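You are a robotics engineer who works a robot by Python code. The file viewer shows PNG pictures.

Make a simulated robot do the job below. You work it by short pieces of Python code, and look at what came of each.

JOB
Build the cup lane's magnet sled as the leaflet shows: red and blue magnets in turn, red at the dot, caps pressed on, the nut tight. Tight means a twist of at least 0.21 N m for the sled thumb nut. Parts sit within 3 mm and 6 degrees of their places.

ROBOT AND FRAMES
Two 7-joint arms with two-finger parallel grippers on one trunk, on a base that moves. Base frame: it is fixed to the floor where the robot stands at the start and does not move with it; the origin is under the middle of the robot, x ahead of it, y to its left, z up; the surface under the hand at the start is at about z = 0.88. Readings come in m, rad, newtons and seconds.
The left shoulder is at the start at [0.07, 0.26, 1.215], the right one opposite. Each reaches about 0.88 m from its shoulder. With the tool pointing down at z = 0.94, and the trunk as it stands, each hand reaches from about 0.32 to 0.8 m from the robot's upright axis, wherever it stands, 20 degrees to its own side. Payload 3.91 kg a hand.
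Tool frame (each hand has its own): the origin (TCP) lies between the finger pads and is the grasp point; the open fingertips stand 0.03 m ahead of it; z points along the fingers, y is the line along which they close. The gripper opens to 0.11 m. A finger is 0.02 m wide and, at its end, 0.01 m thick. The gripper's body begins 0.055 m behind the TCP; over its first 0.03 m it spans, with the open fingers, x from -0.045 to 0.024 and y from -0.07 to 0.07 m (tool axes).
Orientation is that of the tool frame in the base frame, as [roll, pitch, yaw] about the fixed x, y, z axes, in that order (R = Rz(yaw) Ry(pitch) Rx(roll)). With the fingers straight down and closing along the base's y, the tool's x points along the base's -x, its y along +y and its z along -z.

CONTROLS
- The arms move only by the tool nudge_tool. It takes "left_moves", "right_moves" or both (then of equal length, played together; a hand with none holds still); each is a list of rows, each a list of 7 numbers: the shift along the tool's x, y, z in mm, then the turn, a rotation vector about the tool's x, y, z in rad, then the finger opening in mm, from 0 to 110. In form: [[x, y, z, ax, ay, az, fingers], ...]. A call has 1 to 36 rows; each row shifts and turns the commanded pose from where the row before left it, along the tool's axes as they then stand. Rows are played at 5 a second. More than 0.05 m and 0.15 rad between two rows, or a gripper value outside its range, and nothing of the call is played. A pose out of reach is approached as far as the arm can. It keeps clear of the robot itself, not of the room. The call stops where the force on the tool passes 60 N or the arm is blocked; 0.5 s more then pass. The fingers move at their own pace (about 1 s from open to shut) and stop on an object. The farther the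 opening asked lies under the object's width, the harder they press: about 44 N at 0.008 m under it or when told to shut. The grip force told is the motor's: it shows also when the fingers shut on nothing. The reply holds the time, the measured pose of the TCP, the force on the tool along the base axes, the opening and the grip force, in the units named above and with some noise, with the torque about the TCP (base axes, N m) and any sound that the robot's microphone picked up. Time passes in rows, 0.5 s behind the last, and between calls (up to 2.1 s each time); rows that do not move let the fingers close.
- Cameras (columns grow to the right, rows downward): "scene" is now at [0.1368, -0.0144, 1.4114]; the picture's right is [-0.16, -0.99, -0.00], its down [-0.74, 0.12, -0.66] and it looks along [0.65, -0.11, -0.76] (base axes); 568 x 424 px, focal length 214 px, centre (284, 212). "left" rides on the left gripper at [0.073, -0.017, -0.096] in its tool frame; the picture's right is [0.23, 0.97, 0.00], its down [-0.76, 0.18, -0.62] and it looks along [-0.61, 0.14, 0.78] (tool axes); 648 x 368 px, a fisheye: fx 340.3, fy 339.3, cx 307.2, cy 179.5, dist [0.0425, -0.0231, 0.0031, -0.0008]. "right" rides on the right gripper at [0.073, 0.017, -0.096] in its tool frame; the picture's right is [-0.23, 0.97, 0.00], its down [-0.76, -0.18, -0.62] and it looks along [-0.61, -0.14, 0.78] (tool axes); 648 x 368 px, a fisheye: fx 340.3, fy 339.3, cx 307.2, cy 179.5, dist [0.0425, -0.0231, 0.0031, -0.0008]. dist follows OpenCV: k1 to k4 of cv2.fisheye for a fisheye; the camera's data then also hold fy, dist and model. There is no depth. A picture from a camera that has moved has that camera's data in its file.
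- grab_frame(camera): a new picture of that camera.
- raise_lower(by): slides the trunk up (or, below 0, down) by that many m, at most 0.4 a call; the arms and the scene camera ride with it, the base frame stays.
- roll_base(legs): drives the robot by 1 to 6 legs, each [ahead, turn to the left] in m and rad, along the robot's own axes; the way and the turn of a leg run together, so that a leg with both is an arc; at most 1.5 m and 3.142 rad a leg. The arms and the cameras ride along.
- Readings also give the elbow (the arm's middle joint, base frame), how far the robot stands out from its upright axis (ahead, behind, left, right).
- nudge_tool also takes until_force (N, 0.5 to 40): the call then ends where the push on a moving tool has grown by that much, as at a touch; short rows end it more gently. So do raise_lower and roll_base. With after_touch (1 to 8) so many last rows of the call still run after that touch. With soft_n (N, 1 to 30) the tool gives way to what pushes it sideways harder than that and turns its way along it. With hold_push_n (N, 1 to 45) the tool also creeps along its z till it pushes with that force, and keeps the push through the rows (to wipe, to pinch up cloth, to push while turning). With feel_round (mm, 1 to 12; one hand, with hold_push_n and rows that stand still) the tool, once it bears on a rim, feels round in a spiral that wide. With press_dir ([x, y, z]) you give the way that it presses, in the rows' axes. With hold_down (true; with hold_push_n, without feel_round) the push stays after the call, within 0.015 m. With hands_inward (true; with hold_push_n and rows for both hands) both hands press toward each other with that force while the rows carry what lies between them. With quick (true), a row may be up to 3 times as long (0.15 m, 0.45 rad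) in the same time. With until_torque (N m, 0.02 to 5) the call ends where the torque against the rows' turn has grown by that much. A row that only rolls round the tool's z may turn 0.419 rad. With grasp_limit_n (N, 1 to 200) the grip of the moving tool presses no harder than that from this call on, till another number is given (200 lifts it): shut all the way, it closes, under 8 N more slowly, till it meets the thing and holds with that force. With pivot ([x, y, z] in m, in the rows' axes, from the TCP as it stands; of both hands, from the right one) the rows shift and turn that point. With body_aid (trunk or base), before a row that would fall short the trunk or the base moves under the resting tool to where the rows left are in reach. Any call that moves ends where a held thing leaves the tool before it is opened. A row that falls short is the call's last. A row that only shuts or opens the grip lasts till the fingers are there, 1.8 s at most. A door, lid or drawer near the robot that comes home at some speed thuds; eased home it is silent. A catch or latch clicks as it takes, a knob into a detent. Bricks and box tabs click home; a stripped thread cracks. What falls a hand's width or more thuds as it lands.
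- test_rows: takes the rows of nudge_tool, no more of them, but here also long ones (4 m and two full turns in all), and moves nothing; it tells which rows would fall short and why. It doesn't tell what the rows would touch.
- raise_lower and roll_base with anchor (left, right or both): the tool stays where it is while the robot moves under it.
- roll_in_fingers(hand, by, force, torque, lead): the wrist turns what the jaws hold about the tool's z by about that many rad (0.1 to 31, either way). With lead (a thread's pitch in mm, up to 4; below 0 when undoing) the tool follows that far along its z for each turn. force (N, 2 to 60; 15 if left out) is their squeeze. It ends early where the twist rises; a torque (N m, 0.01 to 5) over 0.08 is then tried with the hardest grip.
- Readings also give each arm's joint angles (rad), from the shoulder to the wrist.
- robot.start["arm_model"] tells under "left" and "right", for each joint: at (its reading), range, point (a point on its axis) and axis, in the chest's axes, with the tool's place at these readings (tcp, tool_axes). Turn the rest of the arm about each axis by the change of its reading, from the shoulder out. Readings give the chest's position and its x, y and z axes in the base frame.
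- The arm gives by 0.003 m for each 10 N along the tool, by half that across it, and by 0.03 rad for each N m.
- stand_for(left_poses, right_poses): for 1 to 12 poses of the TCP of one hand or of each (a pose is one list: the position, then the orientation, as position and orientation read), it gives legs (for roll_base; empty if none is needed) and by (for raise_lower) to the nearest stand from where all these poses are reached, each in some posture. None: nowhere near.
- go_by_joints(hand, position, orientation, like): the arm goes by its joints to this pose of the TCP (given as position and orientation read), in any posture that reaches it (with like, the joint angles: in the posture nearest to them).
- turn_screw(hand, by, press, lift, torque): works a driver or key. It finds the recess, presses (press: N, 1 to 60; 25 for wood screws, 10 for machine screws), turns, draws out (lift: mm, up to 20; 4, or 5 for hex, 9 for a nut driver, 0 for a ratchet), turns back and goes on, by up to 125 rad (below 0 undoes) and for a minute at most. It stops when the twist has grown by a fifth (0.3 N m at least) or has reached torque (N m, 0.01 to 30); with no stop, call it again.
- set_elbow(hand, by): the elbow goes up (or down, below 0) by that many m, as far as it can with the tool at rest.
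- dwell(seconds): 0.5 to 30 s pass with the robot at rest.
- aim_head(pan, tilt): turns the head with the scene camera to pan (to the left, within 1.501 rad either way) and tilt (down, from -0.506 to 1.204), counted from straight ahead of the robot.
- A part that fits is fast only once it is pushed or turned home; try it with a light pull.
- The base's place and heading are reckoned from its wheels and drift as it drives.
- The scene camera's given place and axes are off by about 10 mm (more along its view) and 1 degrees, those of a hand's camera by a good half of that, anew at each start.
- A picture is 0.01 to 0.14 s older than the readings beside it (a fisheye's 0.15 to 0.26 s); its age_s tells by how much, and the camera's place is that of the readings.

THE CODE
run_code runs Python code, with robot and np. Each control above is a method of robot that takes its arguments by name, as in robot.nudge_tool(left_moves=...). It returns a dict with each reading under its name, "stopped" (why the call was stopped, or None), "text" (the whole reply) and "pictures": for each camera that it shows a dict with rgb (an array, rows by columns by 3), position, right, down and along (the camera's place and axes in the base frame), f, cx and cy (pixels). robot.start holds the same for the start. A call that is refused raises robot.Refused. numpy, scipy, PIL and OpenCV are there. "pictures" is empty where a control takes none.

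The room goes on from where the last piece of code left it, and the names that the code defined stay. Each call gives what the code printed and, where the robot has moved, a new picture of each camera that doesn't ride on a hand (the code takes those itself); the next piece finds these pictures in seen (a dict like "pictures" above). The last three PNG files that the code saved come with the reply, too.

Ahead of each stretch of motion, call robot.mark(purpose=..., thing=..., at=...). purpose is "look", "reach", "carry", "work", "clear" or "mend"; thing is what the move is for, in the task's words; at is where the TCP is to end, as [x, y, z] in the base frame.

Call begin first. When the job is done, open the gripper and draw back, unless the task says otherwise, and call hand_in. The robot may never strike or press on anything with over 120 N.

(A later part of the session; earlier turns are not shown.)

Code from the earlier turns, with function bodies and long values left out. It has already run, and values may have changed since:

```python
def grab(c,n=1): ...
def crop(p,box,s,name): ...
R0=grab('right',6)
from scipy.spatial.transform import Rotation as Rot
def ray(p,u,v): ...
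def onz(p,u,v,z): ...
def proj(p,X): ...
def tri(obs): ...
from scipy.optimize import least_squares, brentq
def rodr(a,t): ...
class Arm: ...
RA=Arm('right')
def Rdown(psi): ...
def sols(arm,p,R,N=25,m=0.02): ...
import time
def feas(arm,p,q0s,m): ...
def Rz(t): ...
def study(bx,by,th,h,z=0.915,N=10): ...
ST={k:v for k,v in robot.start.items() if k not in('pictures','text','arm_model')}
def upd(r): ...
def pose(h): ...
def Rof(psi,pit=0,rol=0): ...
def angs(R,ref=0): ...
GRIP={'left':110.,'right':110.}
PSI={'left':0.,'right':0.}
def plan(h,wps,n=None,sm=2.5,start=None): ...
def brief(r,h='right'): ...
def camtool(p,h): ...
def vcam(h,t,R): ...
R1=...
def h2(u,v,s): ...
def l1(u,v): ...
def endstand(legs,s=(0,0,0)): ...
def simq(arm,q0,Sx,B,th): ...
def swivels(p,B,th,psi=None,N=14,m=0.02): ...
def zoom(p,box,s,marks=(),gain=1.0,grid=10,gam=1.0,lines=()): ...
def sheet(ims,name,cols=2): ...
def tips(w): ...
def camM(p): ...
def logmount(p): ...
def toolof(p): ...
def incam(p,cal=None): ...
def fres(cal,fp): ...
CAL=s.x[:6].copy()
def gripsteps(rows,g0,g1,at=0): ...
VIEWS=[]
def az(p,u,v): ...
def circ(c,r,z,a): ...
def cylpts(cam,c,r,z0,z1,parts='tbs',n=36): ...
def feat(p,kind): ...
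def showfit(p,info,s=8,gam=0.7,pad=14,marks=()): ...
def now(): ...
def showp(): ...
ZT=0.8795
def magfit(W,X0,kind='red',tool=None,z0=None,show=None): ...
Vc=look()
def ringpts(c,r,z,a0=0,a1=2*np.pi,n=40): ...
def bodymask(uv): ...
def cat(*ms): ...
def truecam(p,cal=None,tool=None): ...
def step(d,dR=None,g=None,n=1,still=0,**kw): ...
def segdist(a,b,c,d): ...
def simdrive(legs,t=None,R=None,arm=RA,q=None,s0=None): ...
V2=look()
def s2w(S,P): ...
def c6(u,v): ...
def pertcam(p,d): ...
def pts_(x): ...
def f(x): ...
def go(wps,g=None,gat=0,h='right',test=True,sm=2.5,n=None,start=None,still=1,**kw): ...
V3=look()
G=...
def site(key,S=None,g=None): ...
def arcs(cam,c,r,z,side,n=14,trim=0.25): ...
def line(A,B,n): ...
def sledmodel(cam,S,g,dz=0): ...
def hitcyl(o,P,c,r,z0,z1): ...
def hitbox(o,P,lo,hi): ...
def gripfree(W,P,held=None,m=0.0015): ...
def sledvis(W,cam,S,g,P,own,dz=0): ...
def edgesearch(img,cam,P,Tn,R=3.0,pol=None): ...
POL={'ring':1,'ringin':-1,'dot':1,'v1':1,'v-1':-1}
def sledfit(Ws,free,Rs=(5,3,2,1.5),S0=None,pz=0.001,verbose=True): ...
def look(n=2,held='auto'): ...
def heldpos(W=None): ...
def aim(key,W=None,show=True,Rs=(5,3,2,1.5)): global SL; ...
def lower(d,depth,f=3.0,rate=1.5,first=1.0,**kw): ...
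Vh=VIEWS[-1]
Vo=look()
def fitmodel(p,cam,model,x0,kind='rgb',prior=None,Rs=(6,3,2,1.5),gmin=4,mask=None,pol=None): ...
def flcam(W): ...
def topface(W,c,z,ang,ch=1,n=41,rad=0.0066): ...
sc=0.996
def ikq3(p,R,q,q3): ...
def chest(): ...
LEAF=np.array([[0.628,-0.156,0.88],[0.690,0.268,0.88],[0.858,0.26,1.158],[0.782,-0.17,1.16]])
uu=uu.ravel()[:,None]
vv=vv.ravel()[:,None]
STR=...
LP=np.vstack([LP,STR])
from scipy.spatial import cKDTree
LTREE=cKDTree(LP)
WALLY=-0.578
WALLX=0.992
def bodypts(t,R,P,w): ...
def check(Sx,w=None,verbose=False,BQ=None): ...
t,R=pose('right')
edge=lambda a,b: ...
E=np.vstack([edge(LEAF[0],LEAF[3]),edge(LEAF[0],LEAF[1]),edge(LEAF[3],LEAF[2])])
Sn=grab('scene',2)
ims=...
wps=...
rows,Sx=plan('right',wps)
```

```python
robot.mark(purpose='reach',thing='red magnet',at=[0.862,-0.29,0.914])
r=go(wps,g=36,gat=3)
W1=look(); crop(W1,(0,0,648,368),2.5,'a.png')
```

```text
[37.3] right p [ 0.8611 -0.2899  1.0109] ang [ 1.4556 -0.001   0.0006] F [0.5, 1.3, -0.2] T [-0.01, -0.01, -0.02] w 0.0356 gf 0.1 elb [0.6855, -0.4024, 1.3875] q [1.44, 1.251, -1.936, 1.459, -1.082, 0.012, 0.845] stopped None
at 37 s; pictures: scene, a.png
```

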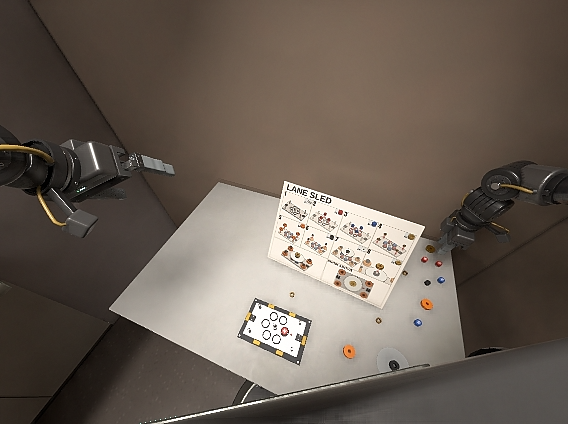

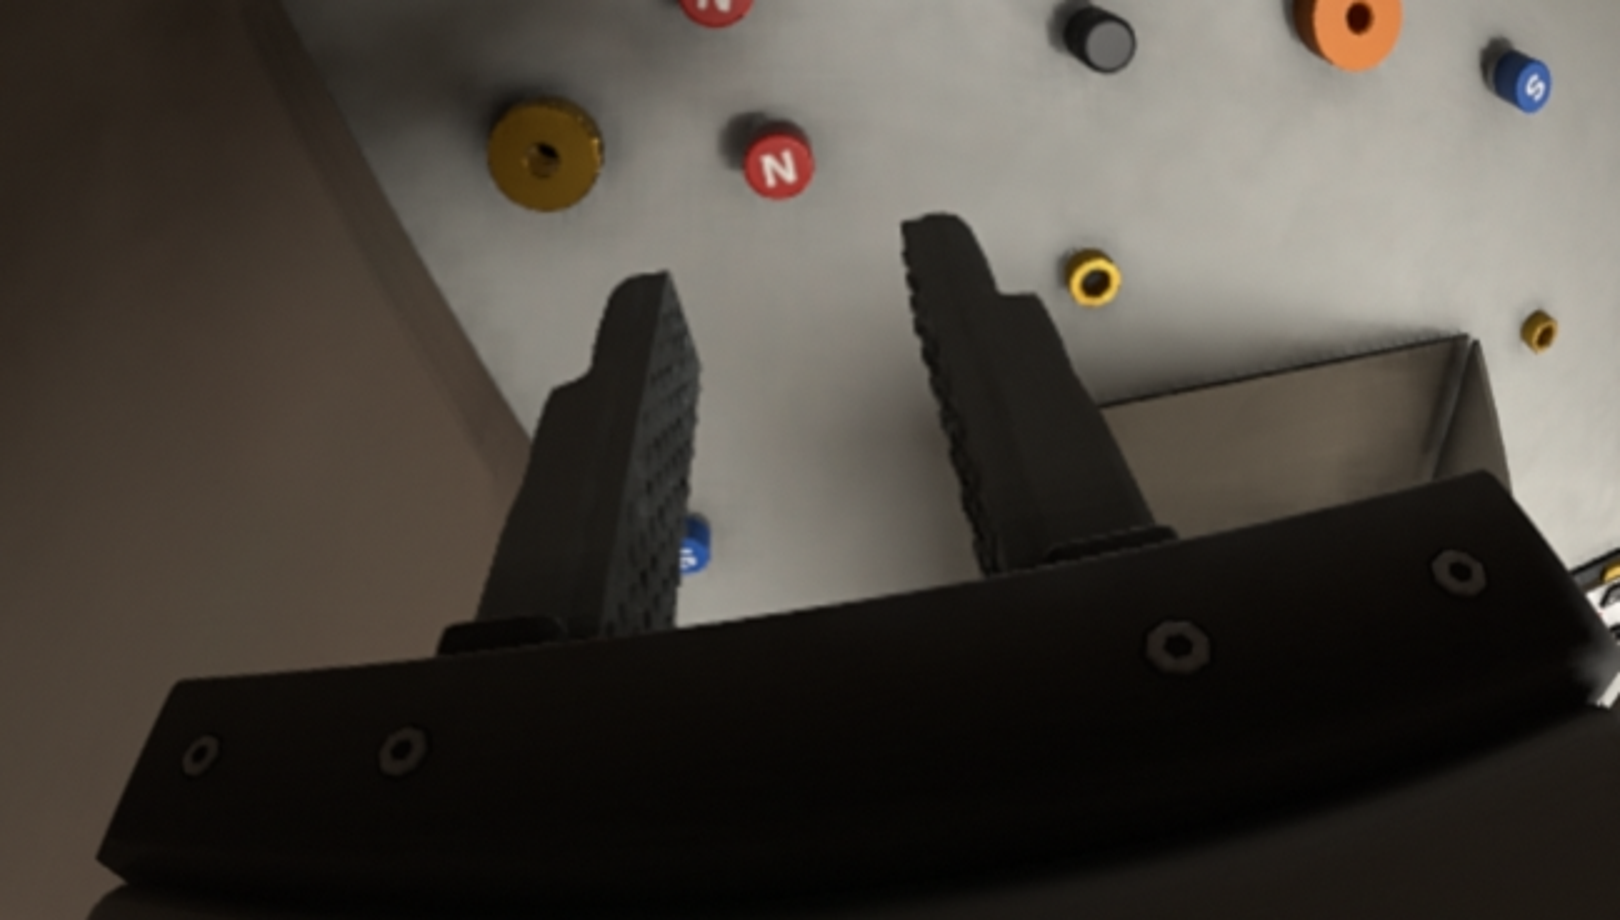

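```python
def brief(r,h='right'):
    p,R=pose(h)
    print(f"[{ST['clock']}] p",p,'ang',np.round(angs(R,PSI[h]),4),'F',ST[h+'_force'],'T',ST[h+'_ft_torque'],'w',ST[h+'_grip_width'],'gf',ST[h+'_finger_force'],'elb',ST[h+'_elbow'],'q',np.round(ST[h+'_joint angles'],2).tolist())
    known=('clock','left','right','trunk travel','robot x','stands out','chest','head pan')
    for l in r['text'].split('\n'):
        if l and not l.startswith(known): print('   >>',l)
PART={'mag':(0.009,0.0132),'cap':(0.008,0.014),'sp':(0.007,0.008),'wh':(0.017,0.012),'nut':(0.015,0.010),'hub':(0.0118,0.012)}
def locate(W,kind,X=None,uv=None,free=False,fk='rgb',parts='tbs',Rs=(6,4,2.5,1.5),pol=None):
    r_,h_=PART[kind]; cam=truecam(W)
    if uv is not None: X=onz(cam,*uv,ZT+h_)
    m=lambda P:gripfree(W,P)
    z0=ZT+(0.002 if kind in('mag','hub') else 0)
    if free: x,inf=fitmodel(W,cam,lambda y:cylpts(cam,y[:2],y[2],z0,ZT+y[3],parts),[X[0],X[1],r_,h_],fk,mask=m,Rs=Rs,pol=pol)
    else: x,inf=fitmodel(W,cam,lambda y:cylpts(cam,y[:2],r_,z0,ZT+h_,parts),[X[0],X[1]],fk,mask=m,Rs=Rs,pol=pol)
    return x,inf
MAP={};ims=[]
for nm,kind,uv,fk in [('red1','mag',(779,168),'red'),('nut','nut',(543,160),'yel'),('cap1','cap',(1108,44),'rgb'),('sp1','sp',(1095,282),'yel'),('blue2','mag',(1533,87),'blue'),('sp2','sp',(1543,335),'yel')]:
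    x,inf=locate(W1,kind,uv=h2(*uv,2.5),free=True,fk=fk); MAP[nm]=x[:2]; print(nm,x,round(inf['rms'],2)); ims.append(showfit(W1,inf,7,pad=8))
MAP['blue3']=onz(truecam(W1),*h2(684,556,2.5),ZT+0.0136)[:2]; print(MAP['blue3'])
print('table back edge',onz(truecam(W1),*h2(530,437,2.5),ZT),onz(truecam(W1),*h2(290,10,2.5),ZT),'leaf corner',onz(truecam(W1),*h2(1475,340,2.5),ZT))
sheet(ims,'a.png',3)
q0=np.array([1.279,-0.087,-2.196,1.99,-1.124,-0.504,2.515]); B,Q=chest(); o=simq(RA,q0,Sx,B,np.arctan2(Q[1,0],Q[0,0])); print(o[-1][0].round(2),min(x[2][3][1] for x in o),[round(x[0][2],2) for x in o])
```

```text
red1 [ 0.8671 -0.2787  0.0093  0.0035] 0.16
nut [ 0.9249 -0.3048  0.0155  0.0056] 0.4
cap1 [ 0.7803 -0.2925  0.0073  0.0257] 0.66
sp1 [ 0.7893 -0.2166  0.0079  0.0064] 0.34
blue2 [ 0.6281 -0.2508  0.0081  0.0138] 0.23
sp2 [ 0.5979 -0.1413  0.007   0.0051] 0.23
[ 0.9441 -0.1602]
table back edge [ 0.9776 -0.2177  0.8795] [ 0.9738 -0.3738  0.8795] leaf corner [ 0.632  -0.1445  0.8795]
[ 1.59  1.22 -2.17  1.47 -0.99  0.06  0.89] -0.46057264980158386 [np.float64(-2.19), np.float64(-2.18), np.float64(-2.16), np.float64(-2.17), np.float64(-2.21), np.float64(-2.24), np.float64(-2.27), np.float64(-2.29), np.float64(-2.31), np.float64(-2.31), np.float64(-2.32), np.float64(-2.32), np.float64(-2.31), np.float64(-2.3), np.float64(-2.27), np.float64(-2.25), np.float64(-2.22), np.float64(-2.2), np.float64(-2.19), np.float64(-2.18), np.float64(-2.17), np.float64(-2.17)]
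at 37 s; pictures: a.png
```

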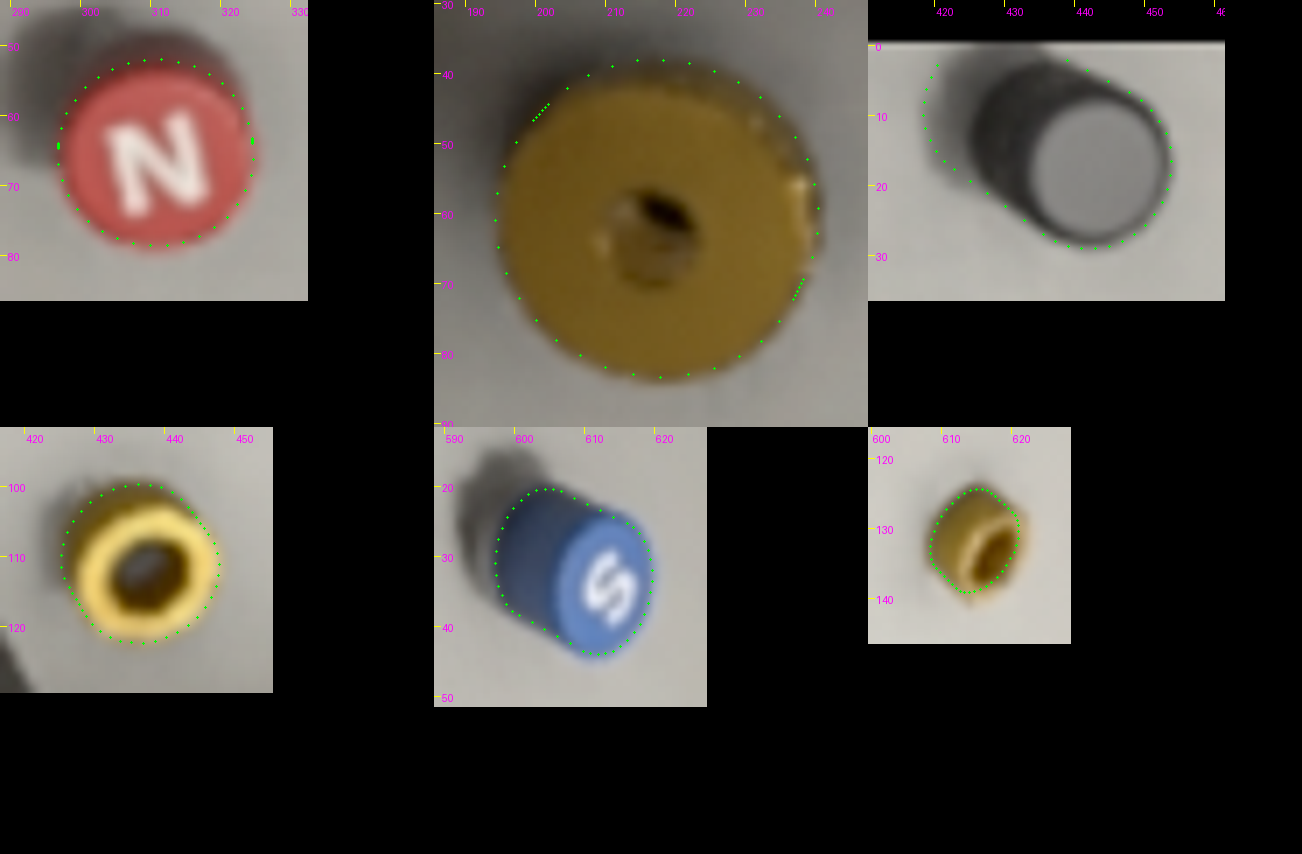

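```python
def locate(W,kind,X=None,uv=None,fk='rgb',parts='tn',Rs=(6,4,2.5,1.5),pol=None,show=None):
    r_,h_=PART[kind]; cam=truecam(W)
    if uv is not None: X=onz(cam,*uv,ZT+h_)
    x,inf=fitmodel(W,cam,lambda y:cylpts(cam,y[:2],y[2],ZT,ZT+h_,parts),[X[0],X[1],r_],fk,mask=lambda P:gripfree(W,P),Rs=Rs,pol=pol,prior=[1,1,0.0005])
    if show: showfit(W,inf,8).save(show)
    print(kind,'at',x,'rms',round(inf['rms'],2),inf['n']); return x[:2]
def grasp(X,z,psi=None,lim=25,pit=0,rol=0,via=0.03,v=0.03):
    psi=PSI['right'] if psi is None else psi
    wps=[dict(p=[X[0],X[1],z+via],psi=psi,pit=pit,rol=rol,v=v),dict(p=[X[0],X[1],z],pit=pit,rol=rol,v=0.014)]
    rows,Sx=plan('right',wps,sm=1.5); check(Sx)
    gripsteps(rows,GRIP['right'],GRIP['right']); rows+=[[0,0,0,0,0,0,float(GRIP['right'])],[0,0,0,0,0,0,0.],[0,0,0,0,0,0,0.]]
    tx=robot.test_rows(right_moves=rows)['text']
    if 'short' in tx: raise RuntimeError(tx)
    r=upd(robot.nudge_tool(right_moves=rows,grasp_limit_n=lim)); GRIP['right']=0; PSI['right']=psi; brief(r); return r
def heldfit(W,r_,h_,zb,fk='rgb',parts='tn',x0=(0.0,0.0),show='b.png',pol=None,Rs=(6,4,2.5,1.5)):
    cam=flcam(W); x,inf=fitmodel(W,cam,lambda y:cylpts(cam,y[:2],y[2],-zb,-zb+h_,parts),[x0[0],x0[1],r_],fk,Rs=Rs,prior=[1,0.001,0.0003],gmin=2,pol=pol)
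    print('held x,y(flip),r',(x*1000).round(2),'rms',round(inf['rms'],2),inf['n'])
    if show: showfit(W,inf,8,gam=0.6).save(show)
    return dict(xy=np.array([x[0],-x[1]]),r=r_,h=h_,zb=zb)
X=locate(W1,'mag',uv=h2(779,168,2.5),show='a.png')
robot.mark(purpose='reach',thing='red magnet',at=[float(X[0]),float(X[1]),0.9143])
r=grasp(X,0.9143,psi=1.45)
Wg=look(); HELD=heldfit(Wg,0.009,0.0132,ST['right_position'][2]-ZT,'red',x0=(0.001,0))
x,inf=fitmodel(Vh,flcam(Vh),lambda y:cylpts(flcam(Vh),y[:2],y[2],-0.0349,-0.0349+0.0132,'tn'),[0.001,0,0.009],'red',prior=[1,0.001,0.0003],gmin=2); print('first magnet, same method',x*1000)
sheet([zoom(W,(270,65,365,175),8,gam=0.6) for W in [Vh,Wg]],'c.png')
```

```text
mag at [ 0.8661 -0.2813  0.0087] rms 0.37 34
clearance {'leaf': (0.073, 'wrist', 5), 'wy': (0.105, 'elbow', 0), 'wx': (0.046, 'grip', 5)} q7 0.88 0.9 ik 0.0 rows 6
[40.3] p [ 0.8666 -0.281   0.9134] ang [ 1.4456  0.006  -0.0026] F [0.0, 0.0, 0.6] T [0.0, -0.01, -0.01] w 0.0166 gf 21.2 elb [0.7066, -0.3569, 1.3383] q [1.23, 1.09, -2.01, 1.24, -0.83, 0.06, 0.85]
held x,y(flip),r [1.42 0.17 8.77] rms 0.5 34
first magnet, same method [1.1879 0.3007 8.7204]
at 40 s; pictures: scene, a.png, b.png, c.png
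```

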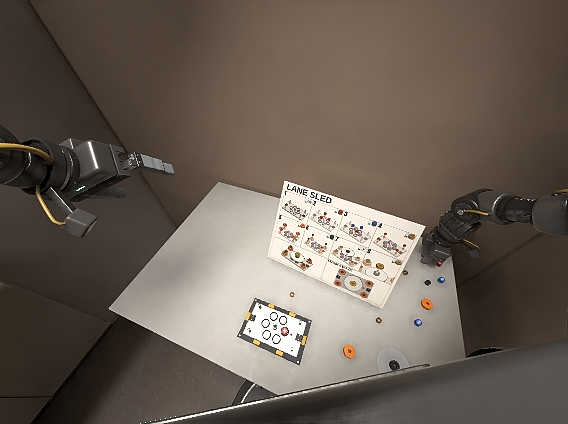

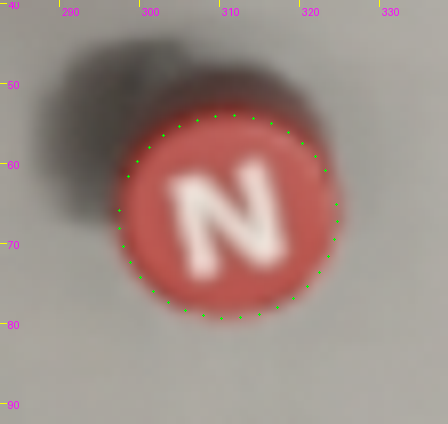

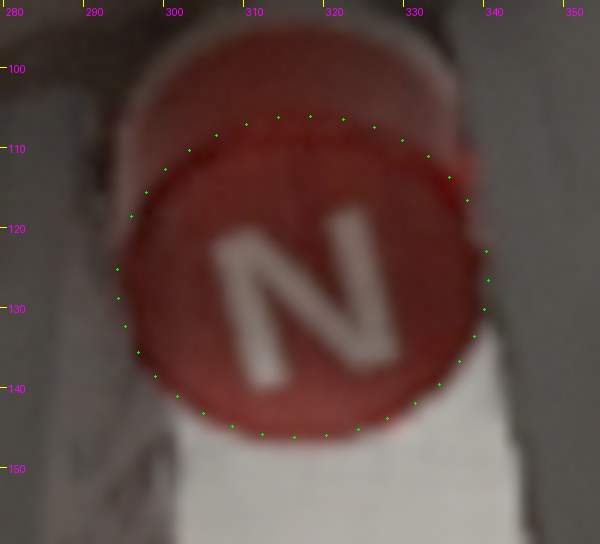

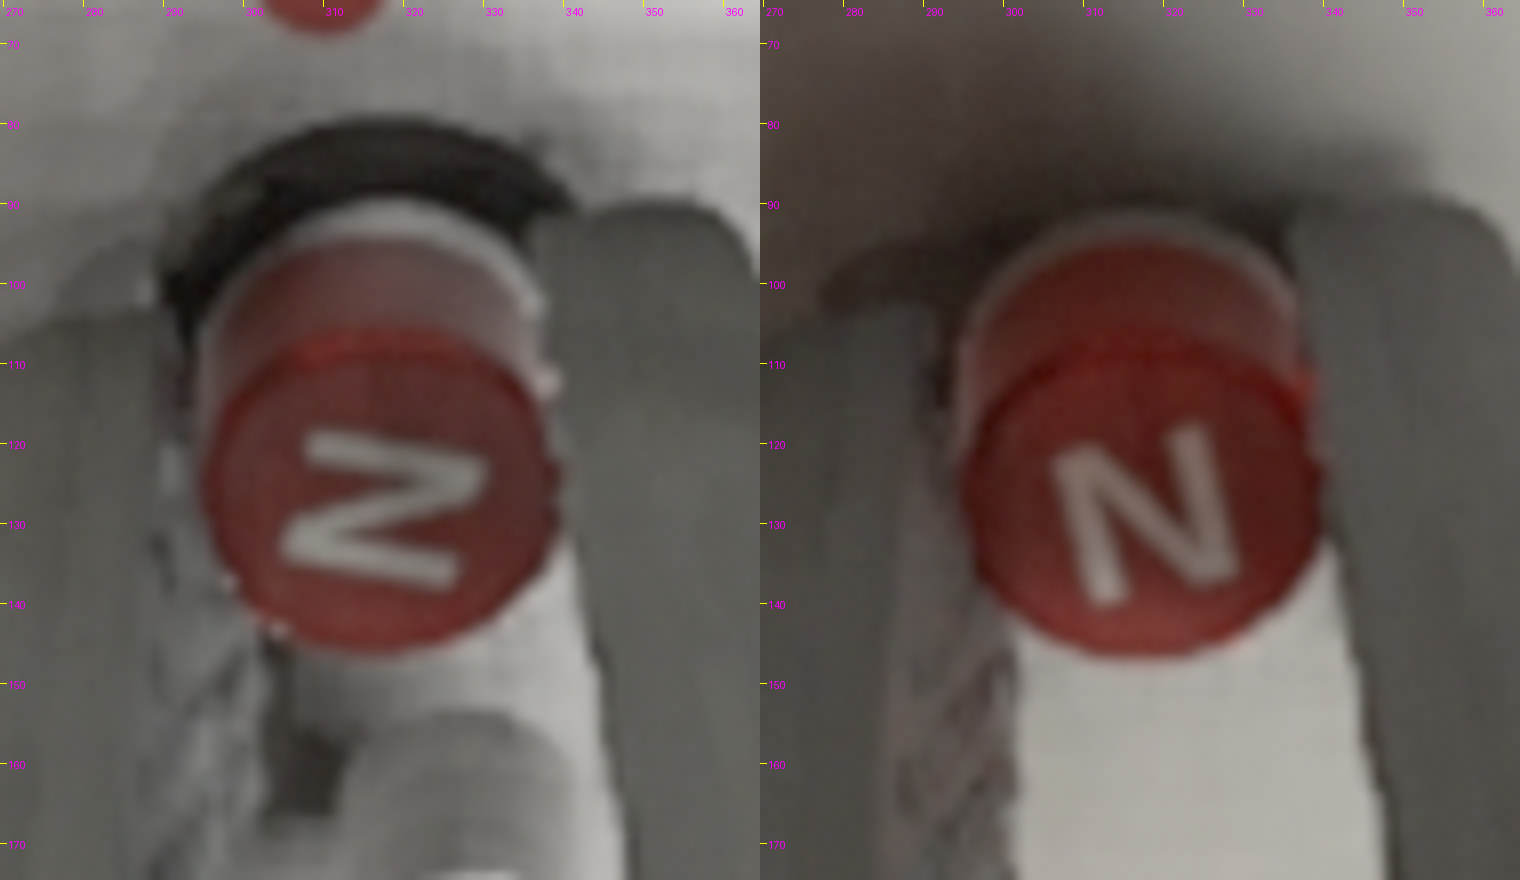

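```python
for W in VIEWS:
    if W.get('held') is None and W is not Vo: continue
    if np.linalg.norm(W['rp'][0][:2]-[0.465,0.1])>0.08: continue
    _,o=sledfit([W],[],pz=0.01,verbose=False); S=o[0]['S']; tc_,Rc=toolof(W); t,R=W['rp']
    err=np.r_[S[:2]-[0.4645,0.1535],S[3]]*1000
    print('read err',err.round(1),' cam err',(err+(tc_-t)*1000).round(1),'rot diff',(Rot.from_matrix(Rc@R.T).as_rotvec()*1000).round(1),'p',t)
ref=topface(Vc,[-0.0007,-0.0008],-0.0164,0)
def letterfit(W,ref,x0,ch=1):
    best=None
    for a in np.arange(0,np.pi,0.15):
        s=least_squares(lambda y:topface(W,y[:2],y[2],y[3],ch)-ref,[*x0,a],x_scale=[1e-3,1e-3,1e-3,0.05],max_nfev=30)
        if best is None or s.cost<best.cost: best=s
    out=[best.x]
    s=least_squares(lambda y:topface(W,y[:2],y[2],y[3],ch)-ref,best.x+[0,0,0,np.pi],x_scale=[1e-3,1e-3,1e-3,0.05]); out.append(s.x)
    print((best.x[:3]*1000).round(2),(s.x[:3]*1000).round(2),np.sqrt(np.mean(best.fun**2)).round(3),np.sqrt(np.mean(s.fun**2)).round(3)); return np.mean(out,0)[:3]
print(letterfit(Wg,ref,[0.001,0.0002,-0.021])*1000,letterfit(Vh,ref,[0.001,0.0002,-0.021])*1000,toolof(Wg)[0])
```

```text
read err [ 2.2 -2.5  0.7]  cam err [ 1.3 -2.6  0.1] rot diff [-0.8 -0.8 -1.9] p [0.4617 0.057  1.    ]
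read err [ 0.9 -1.6  0.7]  cam err [ 0.6 -0.2  0.5] rot diff [ 0.7 -1.9 -0.1] p [0.4596 0.0586 1.    ]
read err [ 0.8  0.3 -0.6]  cam err [ 0.4  0.8 -2.2] rot diff [-1.9 -1.7 -2.1] p [0.4654 0.1217 0.9419]
read err [-0.9  0.1 -1.6]  cam err [-0.1  0.  -3.6] rot diff [-3.  -1.2 -1.5] p [0.4635 0.1238 0.932 ]
read err [-0.2 -0.7  1.6]  cam err [-0.5  1.4 -0.8] rot diff [-1.1  1.2 -2.2] p [0.4639 0.1234 0.9309]
read err [-0.3 -0.9  1.6]  cam err [-0.5  1.3 -0.8] rot diff [-0.2 -0.6 -1.8] p [0.464  0.1231 0.9309]
read err [0.4 0.1 2.1]  cam err [ 0.3  1.1 -0.7] rot diff [-1.9  0.  -0.8] p [0.4637 0.1238 0.9313]
[  0.63   0.66 -20.23] [  0.6   -0.35 -20.06] 0.307 0.395
[  0.17   0.69 -21.19] [  1.08   0.12 -21.04] 0.225 0.259
[  0.6126   0.1539 -20.1447] [  0.6253   0.4056 -21.1167] [ 0.8668 -0.2806  0.9134]
at 40 s; pictures: none, as the robot has not moved
```

```python
HELD['xy']=np.array([0.0012,-0.0002]); HELD['zb']=0.0338
SL=np.array([0.4645,0.1538,-1.5884])
COR=[[0.565,-0.08,0.972],[0.60,-0.222,0.972],[0.69,-0.288,0.978]]
def tcpfor(key,psi,hgt,pit=0,rol=0):
    R=Rof(psi,pit,rol); return np.r_[site(key),G['zp']+hgt]-R@np.r_[HELD['xy'],HELD['zb']]
def over(key,psi,hgt,clear=0.976,pit=0):
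    p=tcpfor(key,psi,hgt,pit); return [dict(p=[p[0],p[1],max(clear,p[2]+0.012)],psi=psi,pit=pit),dict(p=p,v=0.018,pit=pit)]
t,R=pose('right')
wps=[dict(p=t+[-0.003,0,0.04],v=0.025),dict(p=COR[2]),dict(p=COR[1]),dict(p=COR[0],psi=1.35)]+over('r2',1.25,0.012)
rows,Sx=plan('right',wps); check(Sx,18)
robot.mark(purpose='carry',thing='red magnet',at=list(map(float,tcpfor('r2',1.25,0))))
r=go(wps); d,hgt=aim('r2')
```

```text
clearance {'leaf': (0.031, 'grip', 9), 'wy': (0.04, 'elbow', 7), 'wx': (0.045, 'grip', 0)} q7 0.91 2.84 ik 0.0 rows 24
[45.6] p [0.4921 0.1693 0.9391] ang [1.2506 0.004  0.0026] F [0.1, -1.0, -0.4] T [0.0, 0.03, -0.03] w 0.0165 gf 25.7 elb [0.6756, 0.0525, 1.2935] q [1.28, -0.06, -2.06, 1.84, -1.19, -0.4, 2.73]
sled [ 0.4653  0.1539 -1.5956 -0.    ] med 0.24 n 264
to go (mm) [0.71 0.69] part bottom above plate 12.8
at 46 s; pictures: scene, a.png
```

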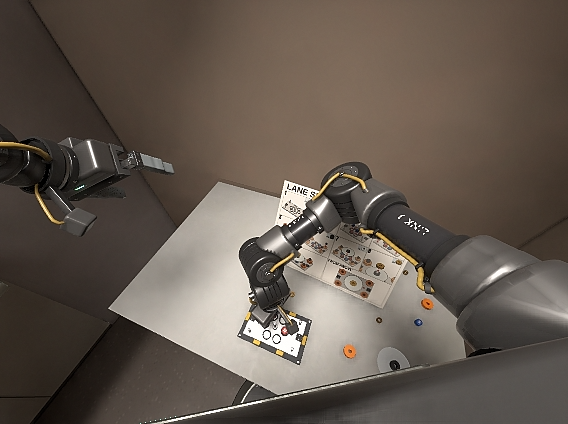

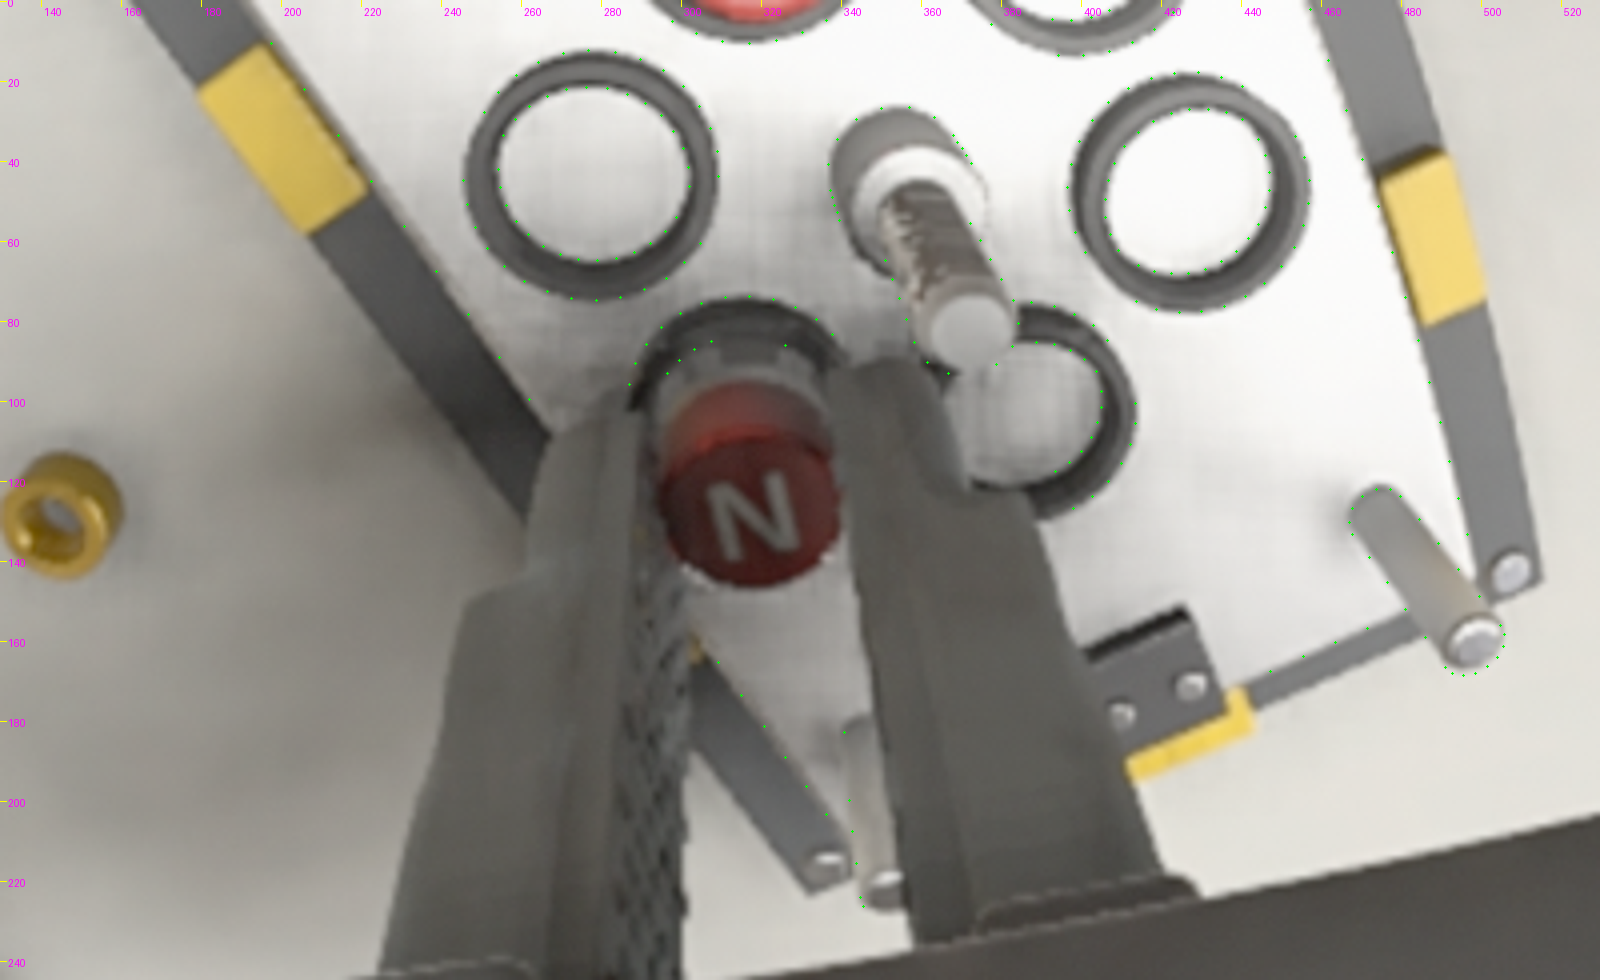

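```python
def sledcal(Ws,free,Rs=(2.5,1.5,1.5),pz=0.0015):
    nv=len(Ws); S0=[sledfit([W],[],S0=[W.get('S',SL)],verbose=False)[1][0]['S'] for W in Ws]; nf=len(free)
    x=np.r_[np.concatenate(S0),[G[k] for k in free],CAL,0.0097,0.03,0.0005,0,0.0004,np.zeros(2*nv)]; x0=x.copy(); imgs=[feat(W,'rgb') for W in Ws]; i0=4*nv+nf
    def un(x):
        g=dict(G); g.update(zip(free,map(float,x[4*nv:i0]))); cams=[]
        for i,W in enumerate(Ws):
            t,R=W['rp']; cams.append(truecam(W,x[i0:i0+6],(t,Rot.from_rotvec([*x[i0+11+2*i:i0+13+2*i],0]).as_matrix()@R)))
        return g,cams
    for R in Rs:
        g,cams=un(x); data=[]
        for i,W in enumerate(Ws):
            S=x[4*i:4*i+4]; P,Tn,own=sledmodel(cams[i],S,g,S[3]); e,nn,gr=edgesearch(imgs[i],cams[i],P,Tn,R,np.array([POL.get(o,0) for o in own])); data.append((e,nn,(gr>10)&sledvis(W,cams[i],S,g,P,own,S[3])))
        def f(y):
            g,cams=un(y);r=[]
            for i in range(nv):
                S=y[4*i:4*i+4]; e,nn,ok=data[i]; r.append((((proj(cams[i],sledmodel(cams[i],S,g,S[3])[0])-e)*nn).sum(1))[ok])
            return np.r_[np.concatenate(r),y[3:4*nv:4]/pz*0.5,(y[4*nv:i0]-x0[4*nv:i0])/0.002*0.5,0.5*np.array(fres(y[i0:i0+6],y[i0+6:i0+11])),y[i0:i0+3]/0.006*0.5,y[i0+3:i0+6]/0.009*0.5,y[i0+11:]/0.0015*0.5]
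        s=least_squares(f,x,x_scale=0.001,loss='soft_l1',f_scale=0.5,max_nfev=8); x=s.x
    g,cams=un(x); print(x[:4*nv].reshape(-1,4)); print({k:round(v*1000,2) for k,v in g.items()}); print('cal',x[i0:i0+11],'tilts',x[i0+11:],'med',np.median(abs(s.fun)))
    return g,x[i0:i0+6],x
t0=time.time(); W2=VIEWS[-1]
g,cal,x=sledcal([V2,V3,Vh,W2],[k for k in G if k!='zp']); print(time.time()-t0,CAL)
```

```text
[[ 0.4654  0.152  -1.5899  0.    ]
 [ 0.4653  0.1537 -1.5887 -0.0009]
 [ 0.4643  0.1526 -1.5878  0.0013]
 [ 0.4654  0.154  -1.5961 -0.0003]]
{'zp': 892.5, 'Rr': 30.95, 'ri': 9.82, 'ro': 12.68, 'hr': 4.71, 'a': 65.81, 'b': 35.91, 'rp': 3.94, 'hp': 28.65, 'rs': 6.97, 'hs': 13.4, 'rt': 3.76, 'ht': 43.32, 'pw': 47.01, 'pl': 82.46, 'du': 51.49, 'dr': 3.35}
cal [-0.0087 -0.0065  0.0044 -0.0006  0.002   0.0015  0.0097  0.03    0.0003  0.      0.0004] tilts [ 0.0011 -0.0004 -0.0005  0.0002 -0.0005 -0.      0.      0.0002] med 0.17213195445136625
12.311427116394043 [-0.0082 -0.0063  0.0044  0.0008 -0.0012  0.0017]
at 46 s; pictures: none, as the robot has not moved
```

```python
G.update(g); CAL=cal.copy()
HELD=heldfit(Wg,0.009,0.0132,0.0338,'red',x0=(0.001,0),show=None); HELD['xy']+= [-0.0002,0]
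d,hgt=aim('r2',W2,show=False)
r=step([d[0],d[1],-(hgt-0.0068)],n=2,still=1)
d,hgt=aim('r2')
```

```text
held x,y(flip),r [1.43 0.2  8.74] rms 0.49 34
sled [ 0.4654  0.154  -1.5961 -0.0003] med 0.16 n 263
to go (mm) [0.8  0.79] part bottom above plate 13.1
[46.3] p [0.4936 0.1703 0.9328] ang [1.2486 0.005  0.0026] F [1.0, -0.3, -0.6] T [0.04, 0.01, 0.0] w 0.0165 gf 25.8 elb [0.6752, 0.0515, 1.2903] q [1.27, -0.06, -2.07, 1.82, -1.18, -0.41, 2.7]
sled [ 0.4652  0.1536 -1.5884 -0.0012] med 0.16 n 249
to go (mm) [-1.01 -0.32] part bottom above plate 7.7
at 46 s; pictures: scene, a.png
```

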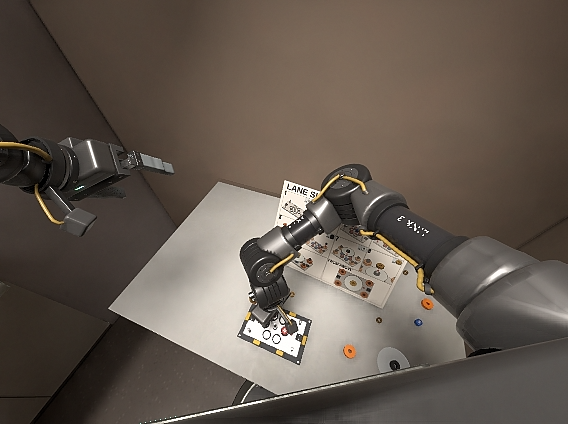

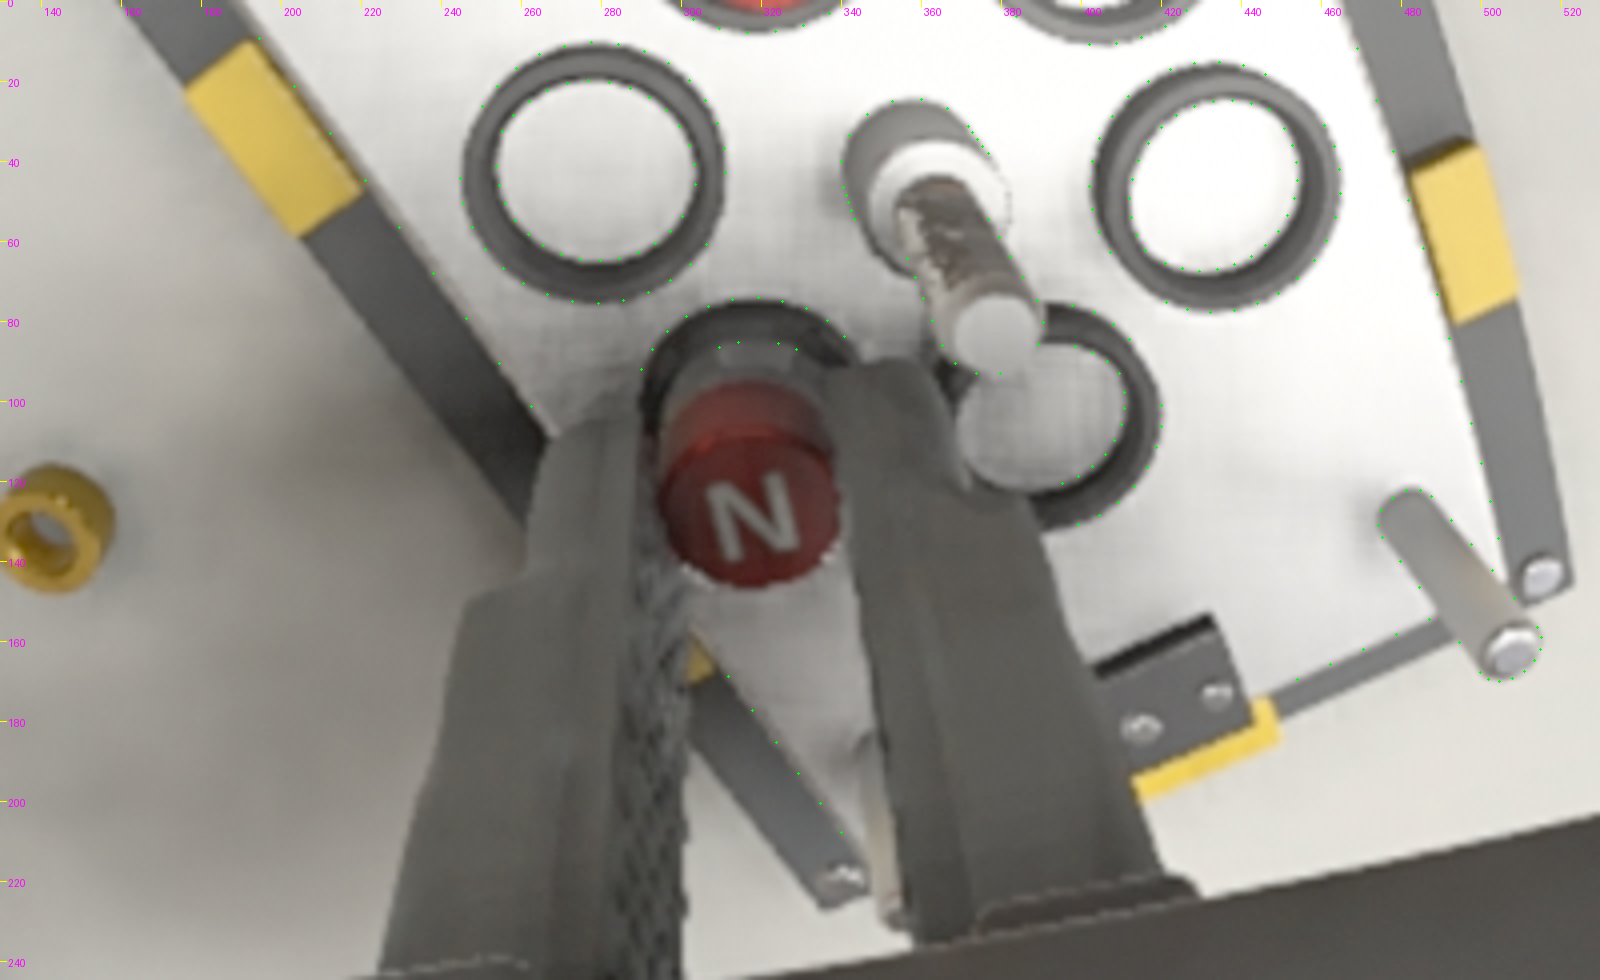

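```python
r=upd(robot.dwell(seconds=0.5)); brief(r); d,hgt=aim('r2',show=False)
r=step([d[0]*0.8,d[1]*0.8,-0.0012],n=1,still=1); d,hgt=aim('r2',show=False)
```

```text
[46.8] p [0.4934 0.1702 0.9329] ang [1.2486 0.005  0.0026] F [-0.9, -1.1, -0.2] T [0.01, -0.01, 0.0] w 0.0165 gf 26.0 elb [0.6752, 0.0515, 1.2903] q [1.27, -0.06, -2.07, 1.82, -1.18, -0.41, 2.7]
sled [ 0.4645  0.1536 -1.5892  0.0003] med 0.17 n 246
to go (mm) [-1.46 -0.29] part bottom above plate 6.3
[47.2] p [0.4934 0.1696 0.9318] ang [1.2486 0.005  0.0026] F [0.2, 0.6, -0.1] T [-0.02, 0.0, 0.0] w 0.0165 gf 25.7 elb [0.6756, 0.0502, 1.2862] q [1.26, -0.06, -2.07, 1.82, -1.18, -0.41, 2.7]
sled [ 0.4647  0.1531 -1.5891 -0.0004] med 0.16 n 246
to go (mm) [-1.25 -0.14] part bottom above plate 5.9
at 47 s; pictures: scene
```

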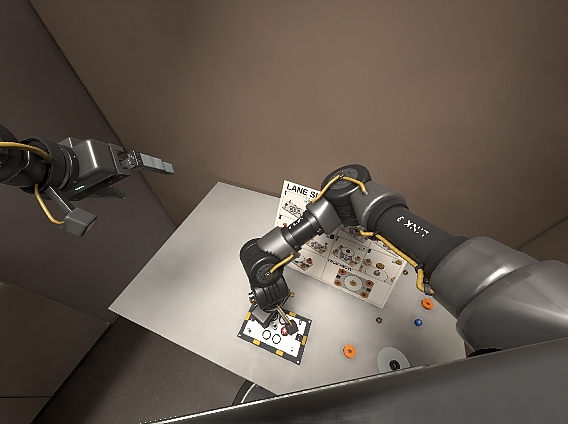

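```python
_look=look
def look(n=2,wait=True):
    if wait: upd(robot.dwell(seconds=0.5))
    return _look(n)
d,hgt=aim('r2'); print(ST['right_position'],toolof(VIEWS[-1])[0])
```

```text
sled [ 0.4653  0.1531 -1.5896  0.0005] med 0.18 n 248
to go (mm) [-0.48 -0.02] part bottom above plate 4.8
[0.4932, 0.1695, 0.9315] [0.4936 0.172  0.9316]
at 48 s; pictures: scene, a.png
```

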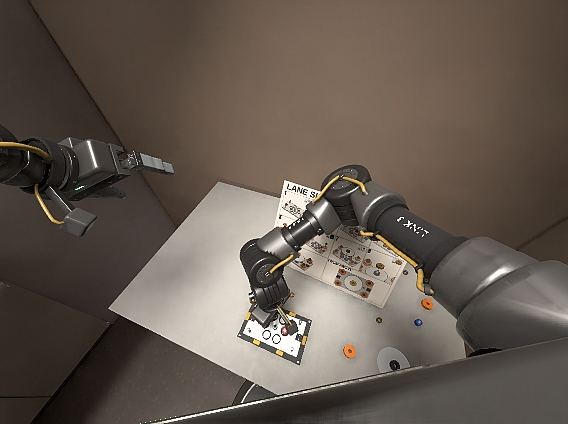

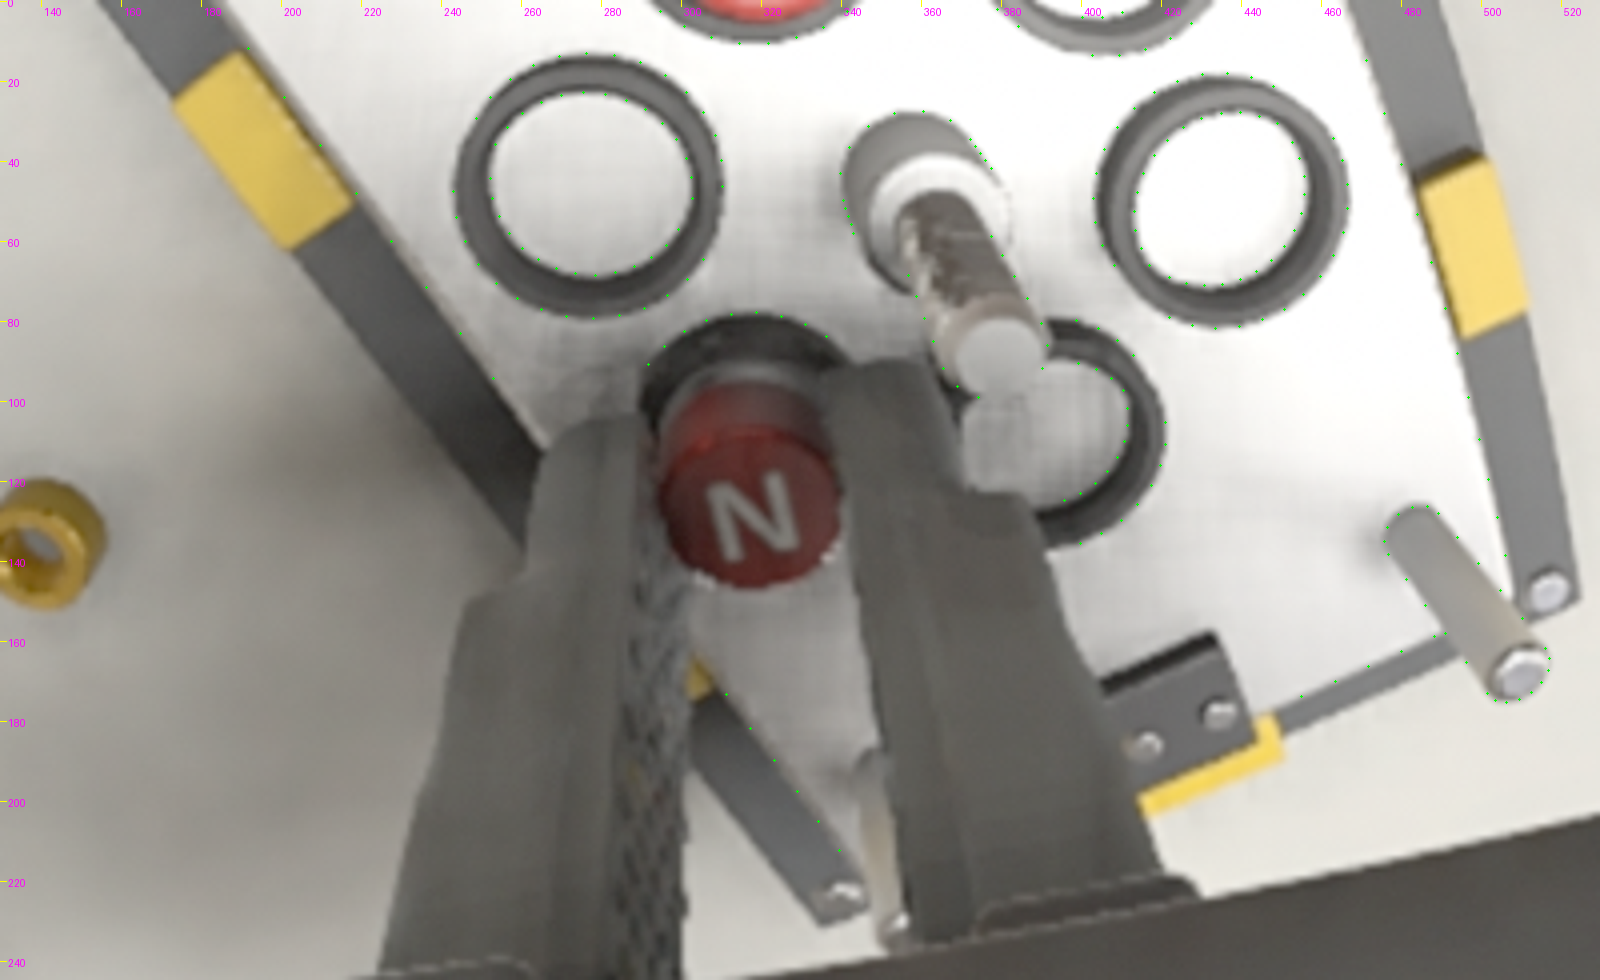

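```python
r=lower(d,hgt+0.002,f=4,rate=1.5,first=0.0)
d,hgt=aim('r2')
```

```text
[49.2] p [0.4909 0.1702 0.93  ] ang [1.2486 0.005  0.0026] F [-0.1, 0.3, 0.8] T [-0.02, -0.01, 0.02] w 0.0165 gf 26.2 elb [0.672, 0.0511, 1.2822] q [1.26, -0.06, -2.07, 1.82, -1.18, -0.41, 2.7]
   >> stopped in row 5 (right hand): the force on the tool changed by as much as was asked; the commanded pose now lies on the row's line, as far along as the tool got
sled [ 0.464   0.1536 -1.5897  0.0003] med 0.17 n 258
to go (mm) [0.51 0.12] part bottom above plate 3.4
at 50 s; pictures: scene, a.png
```

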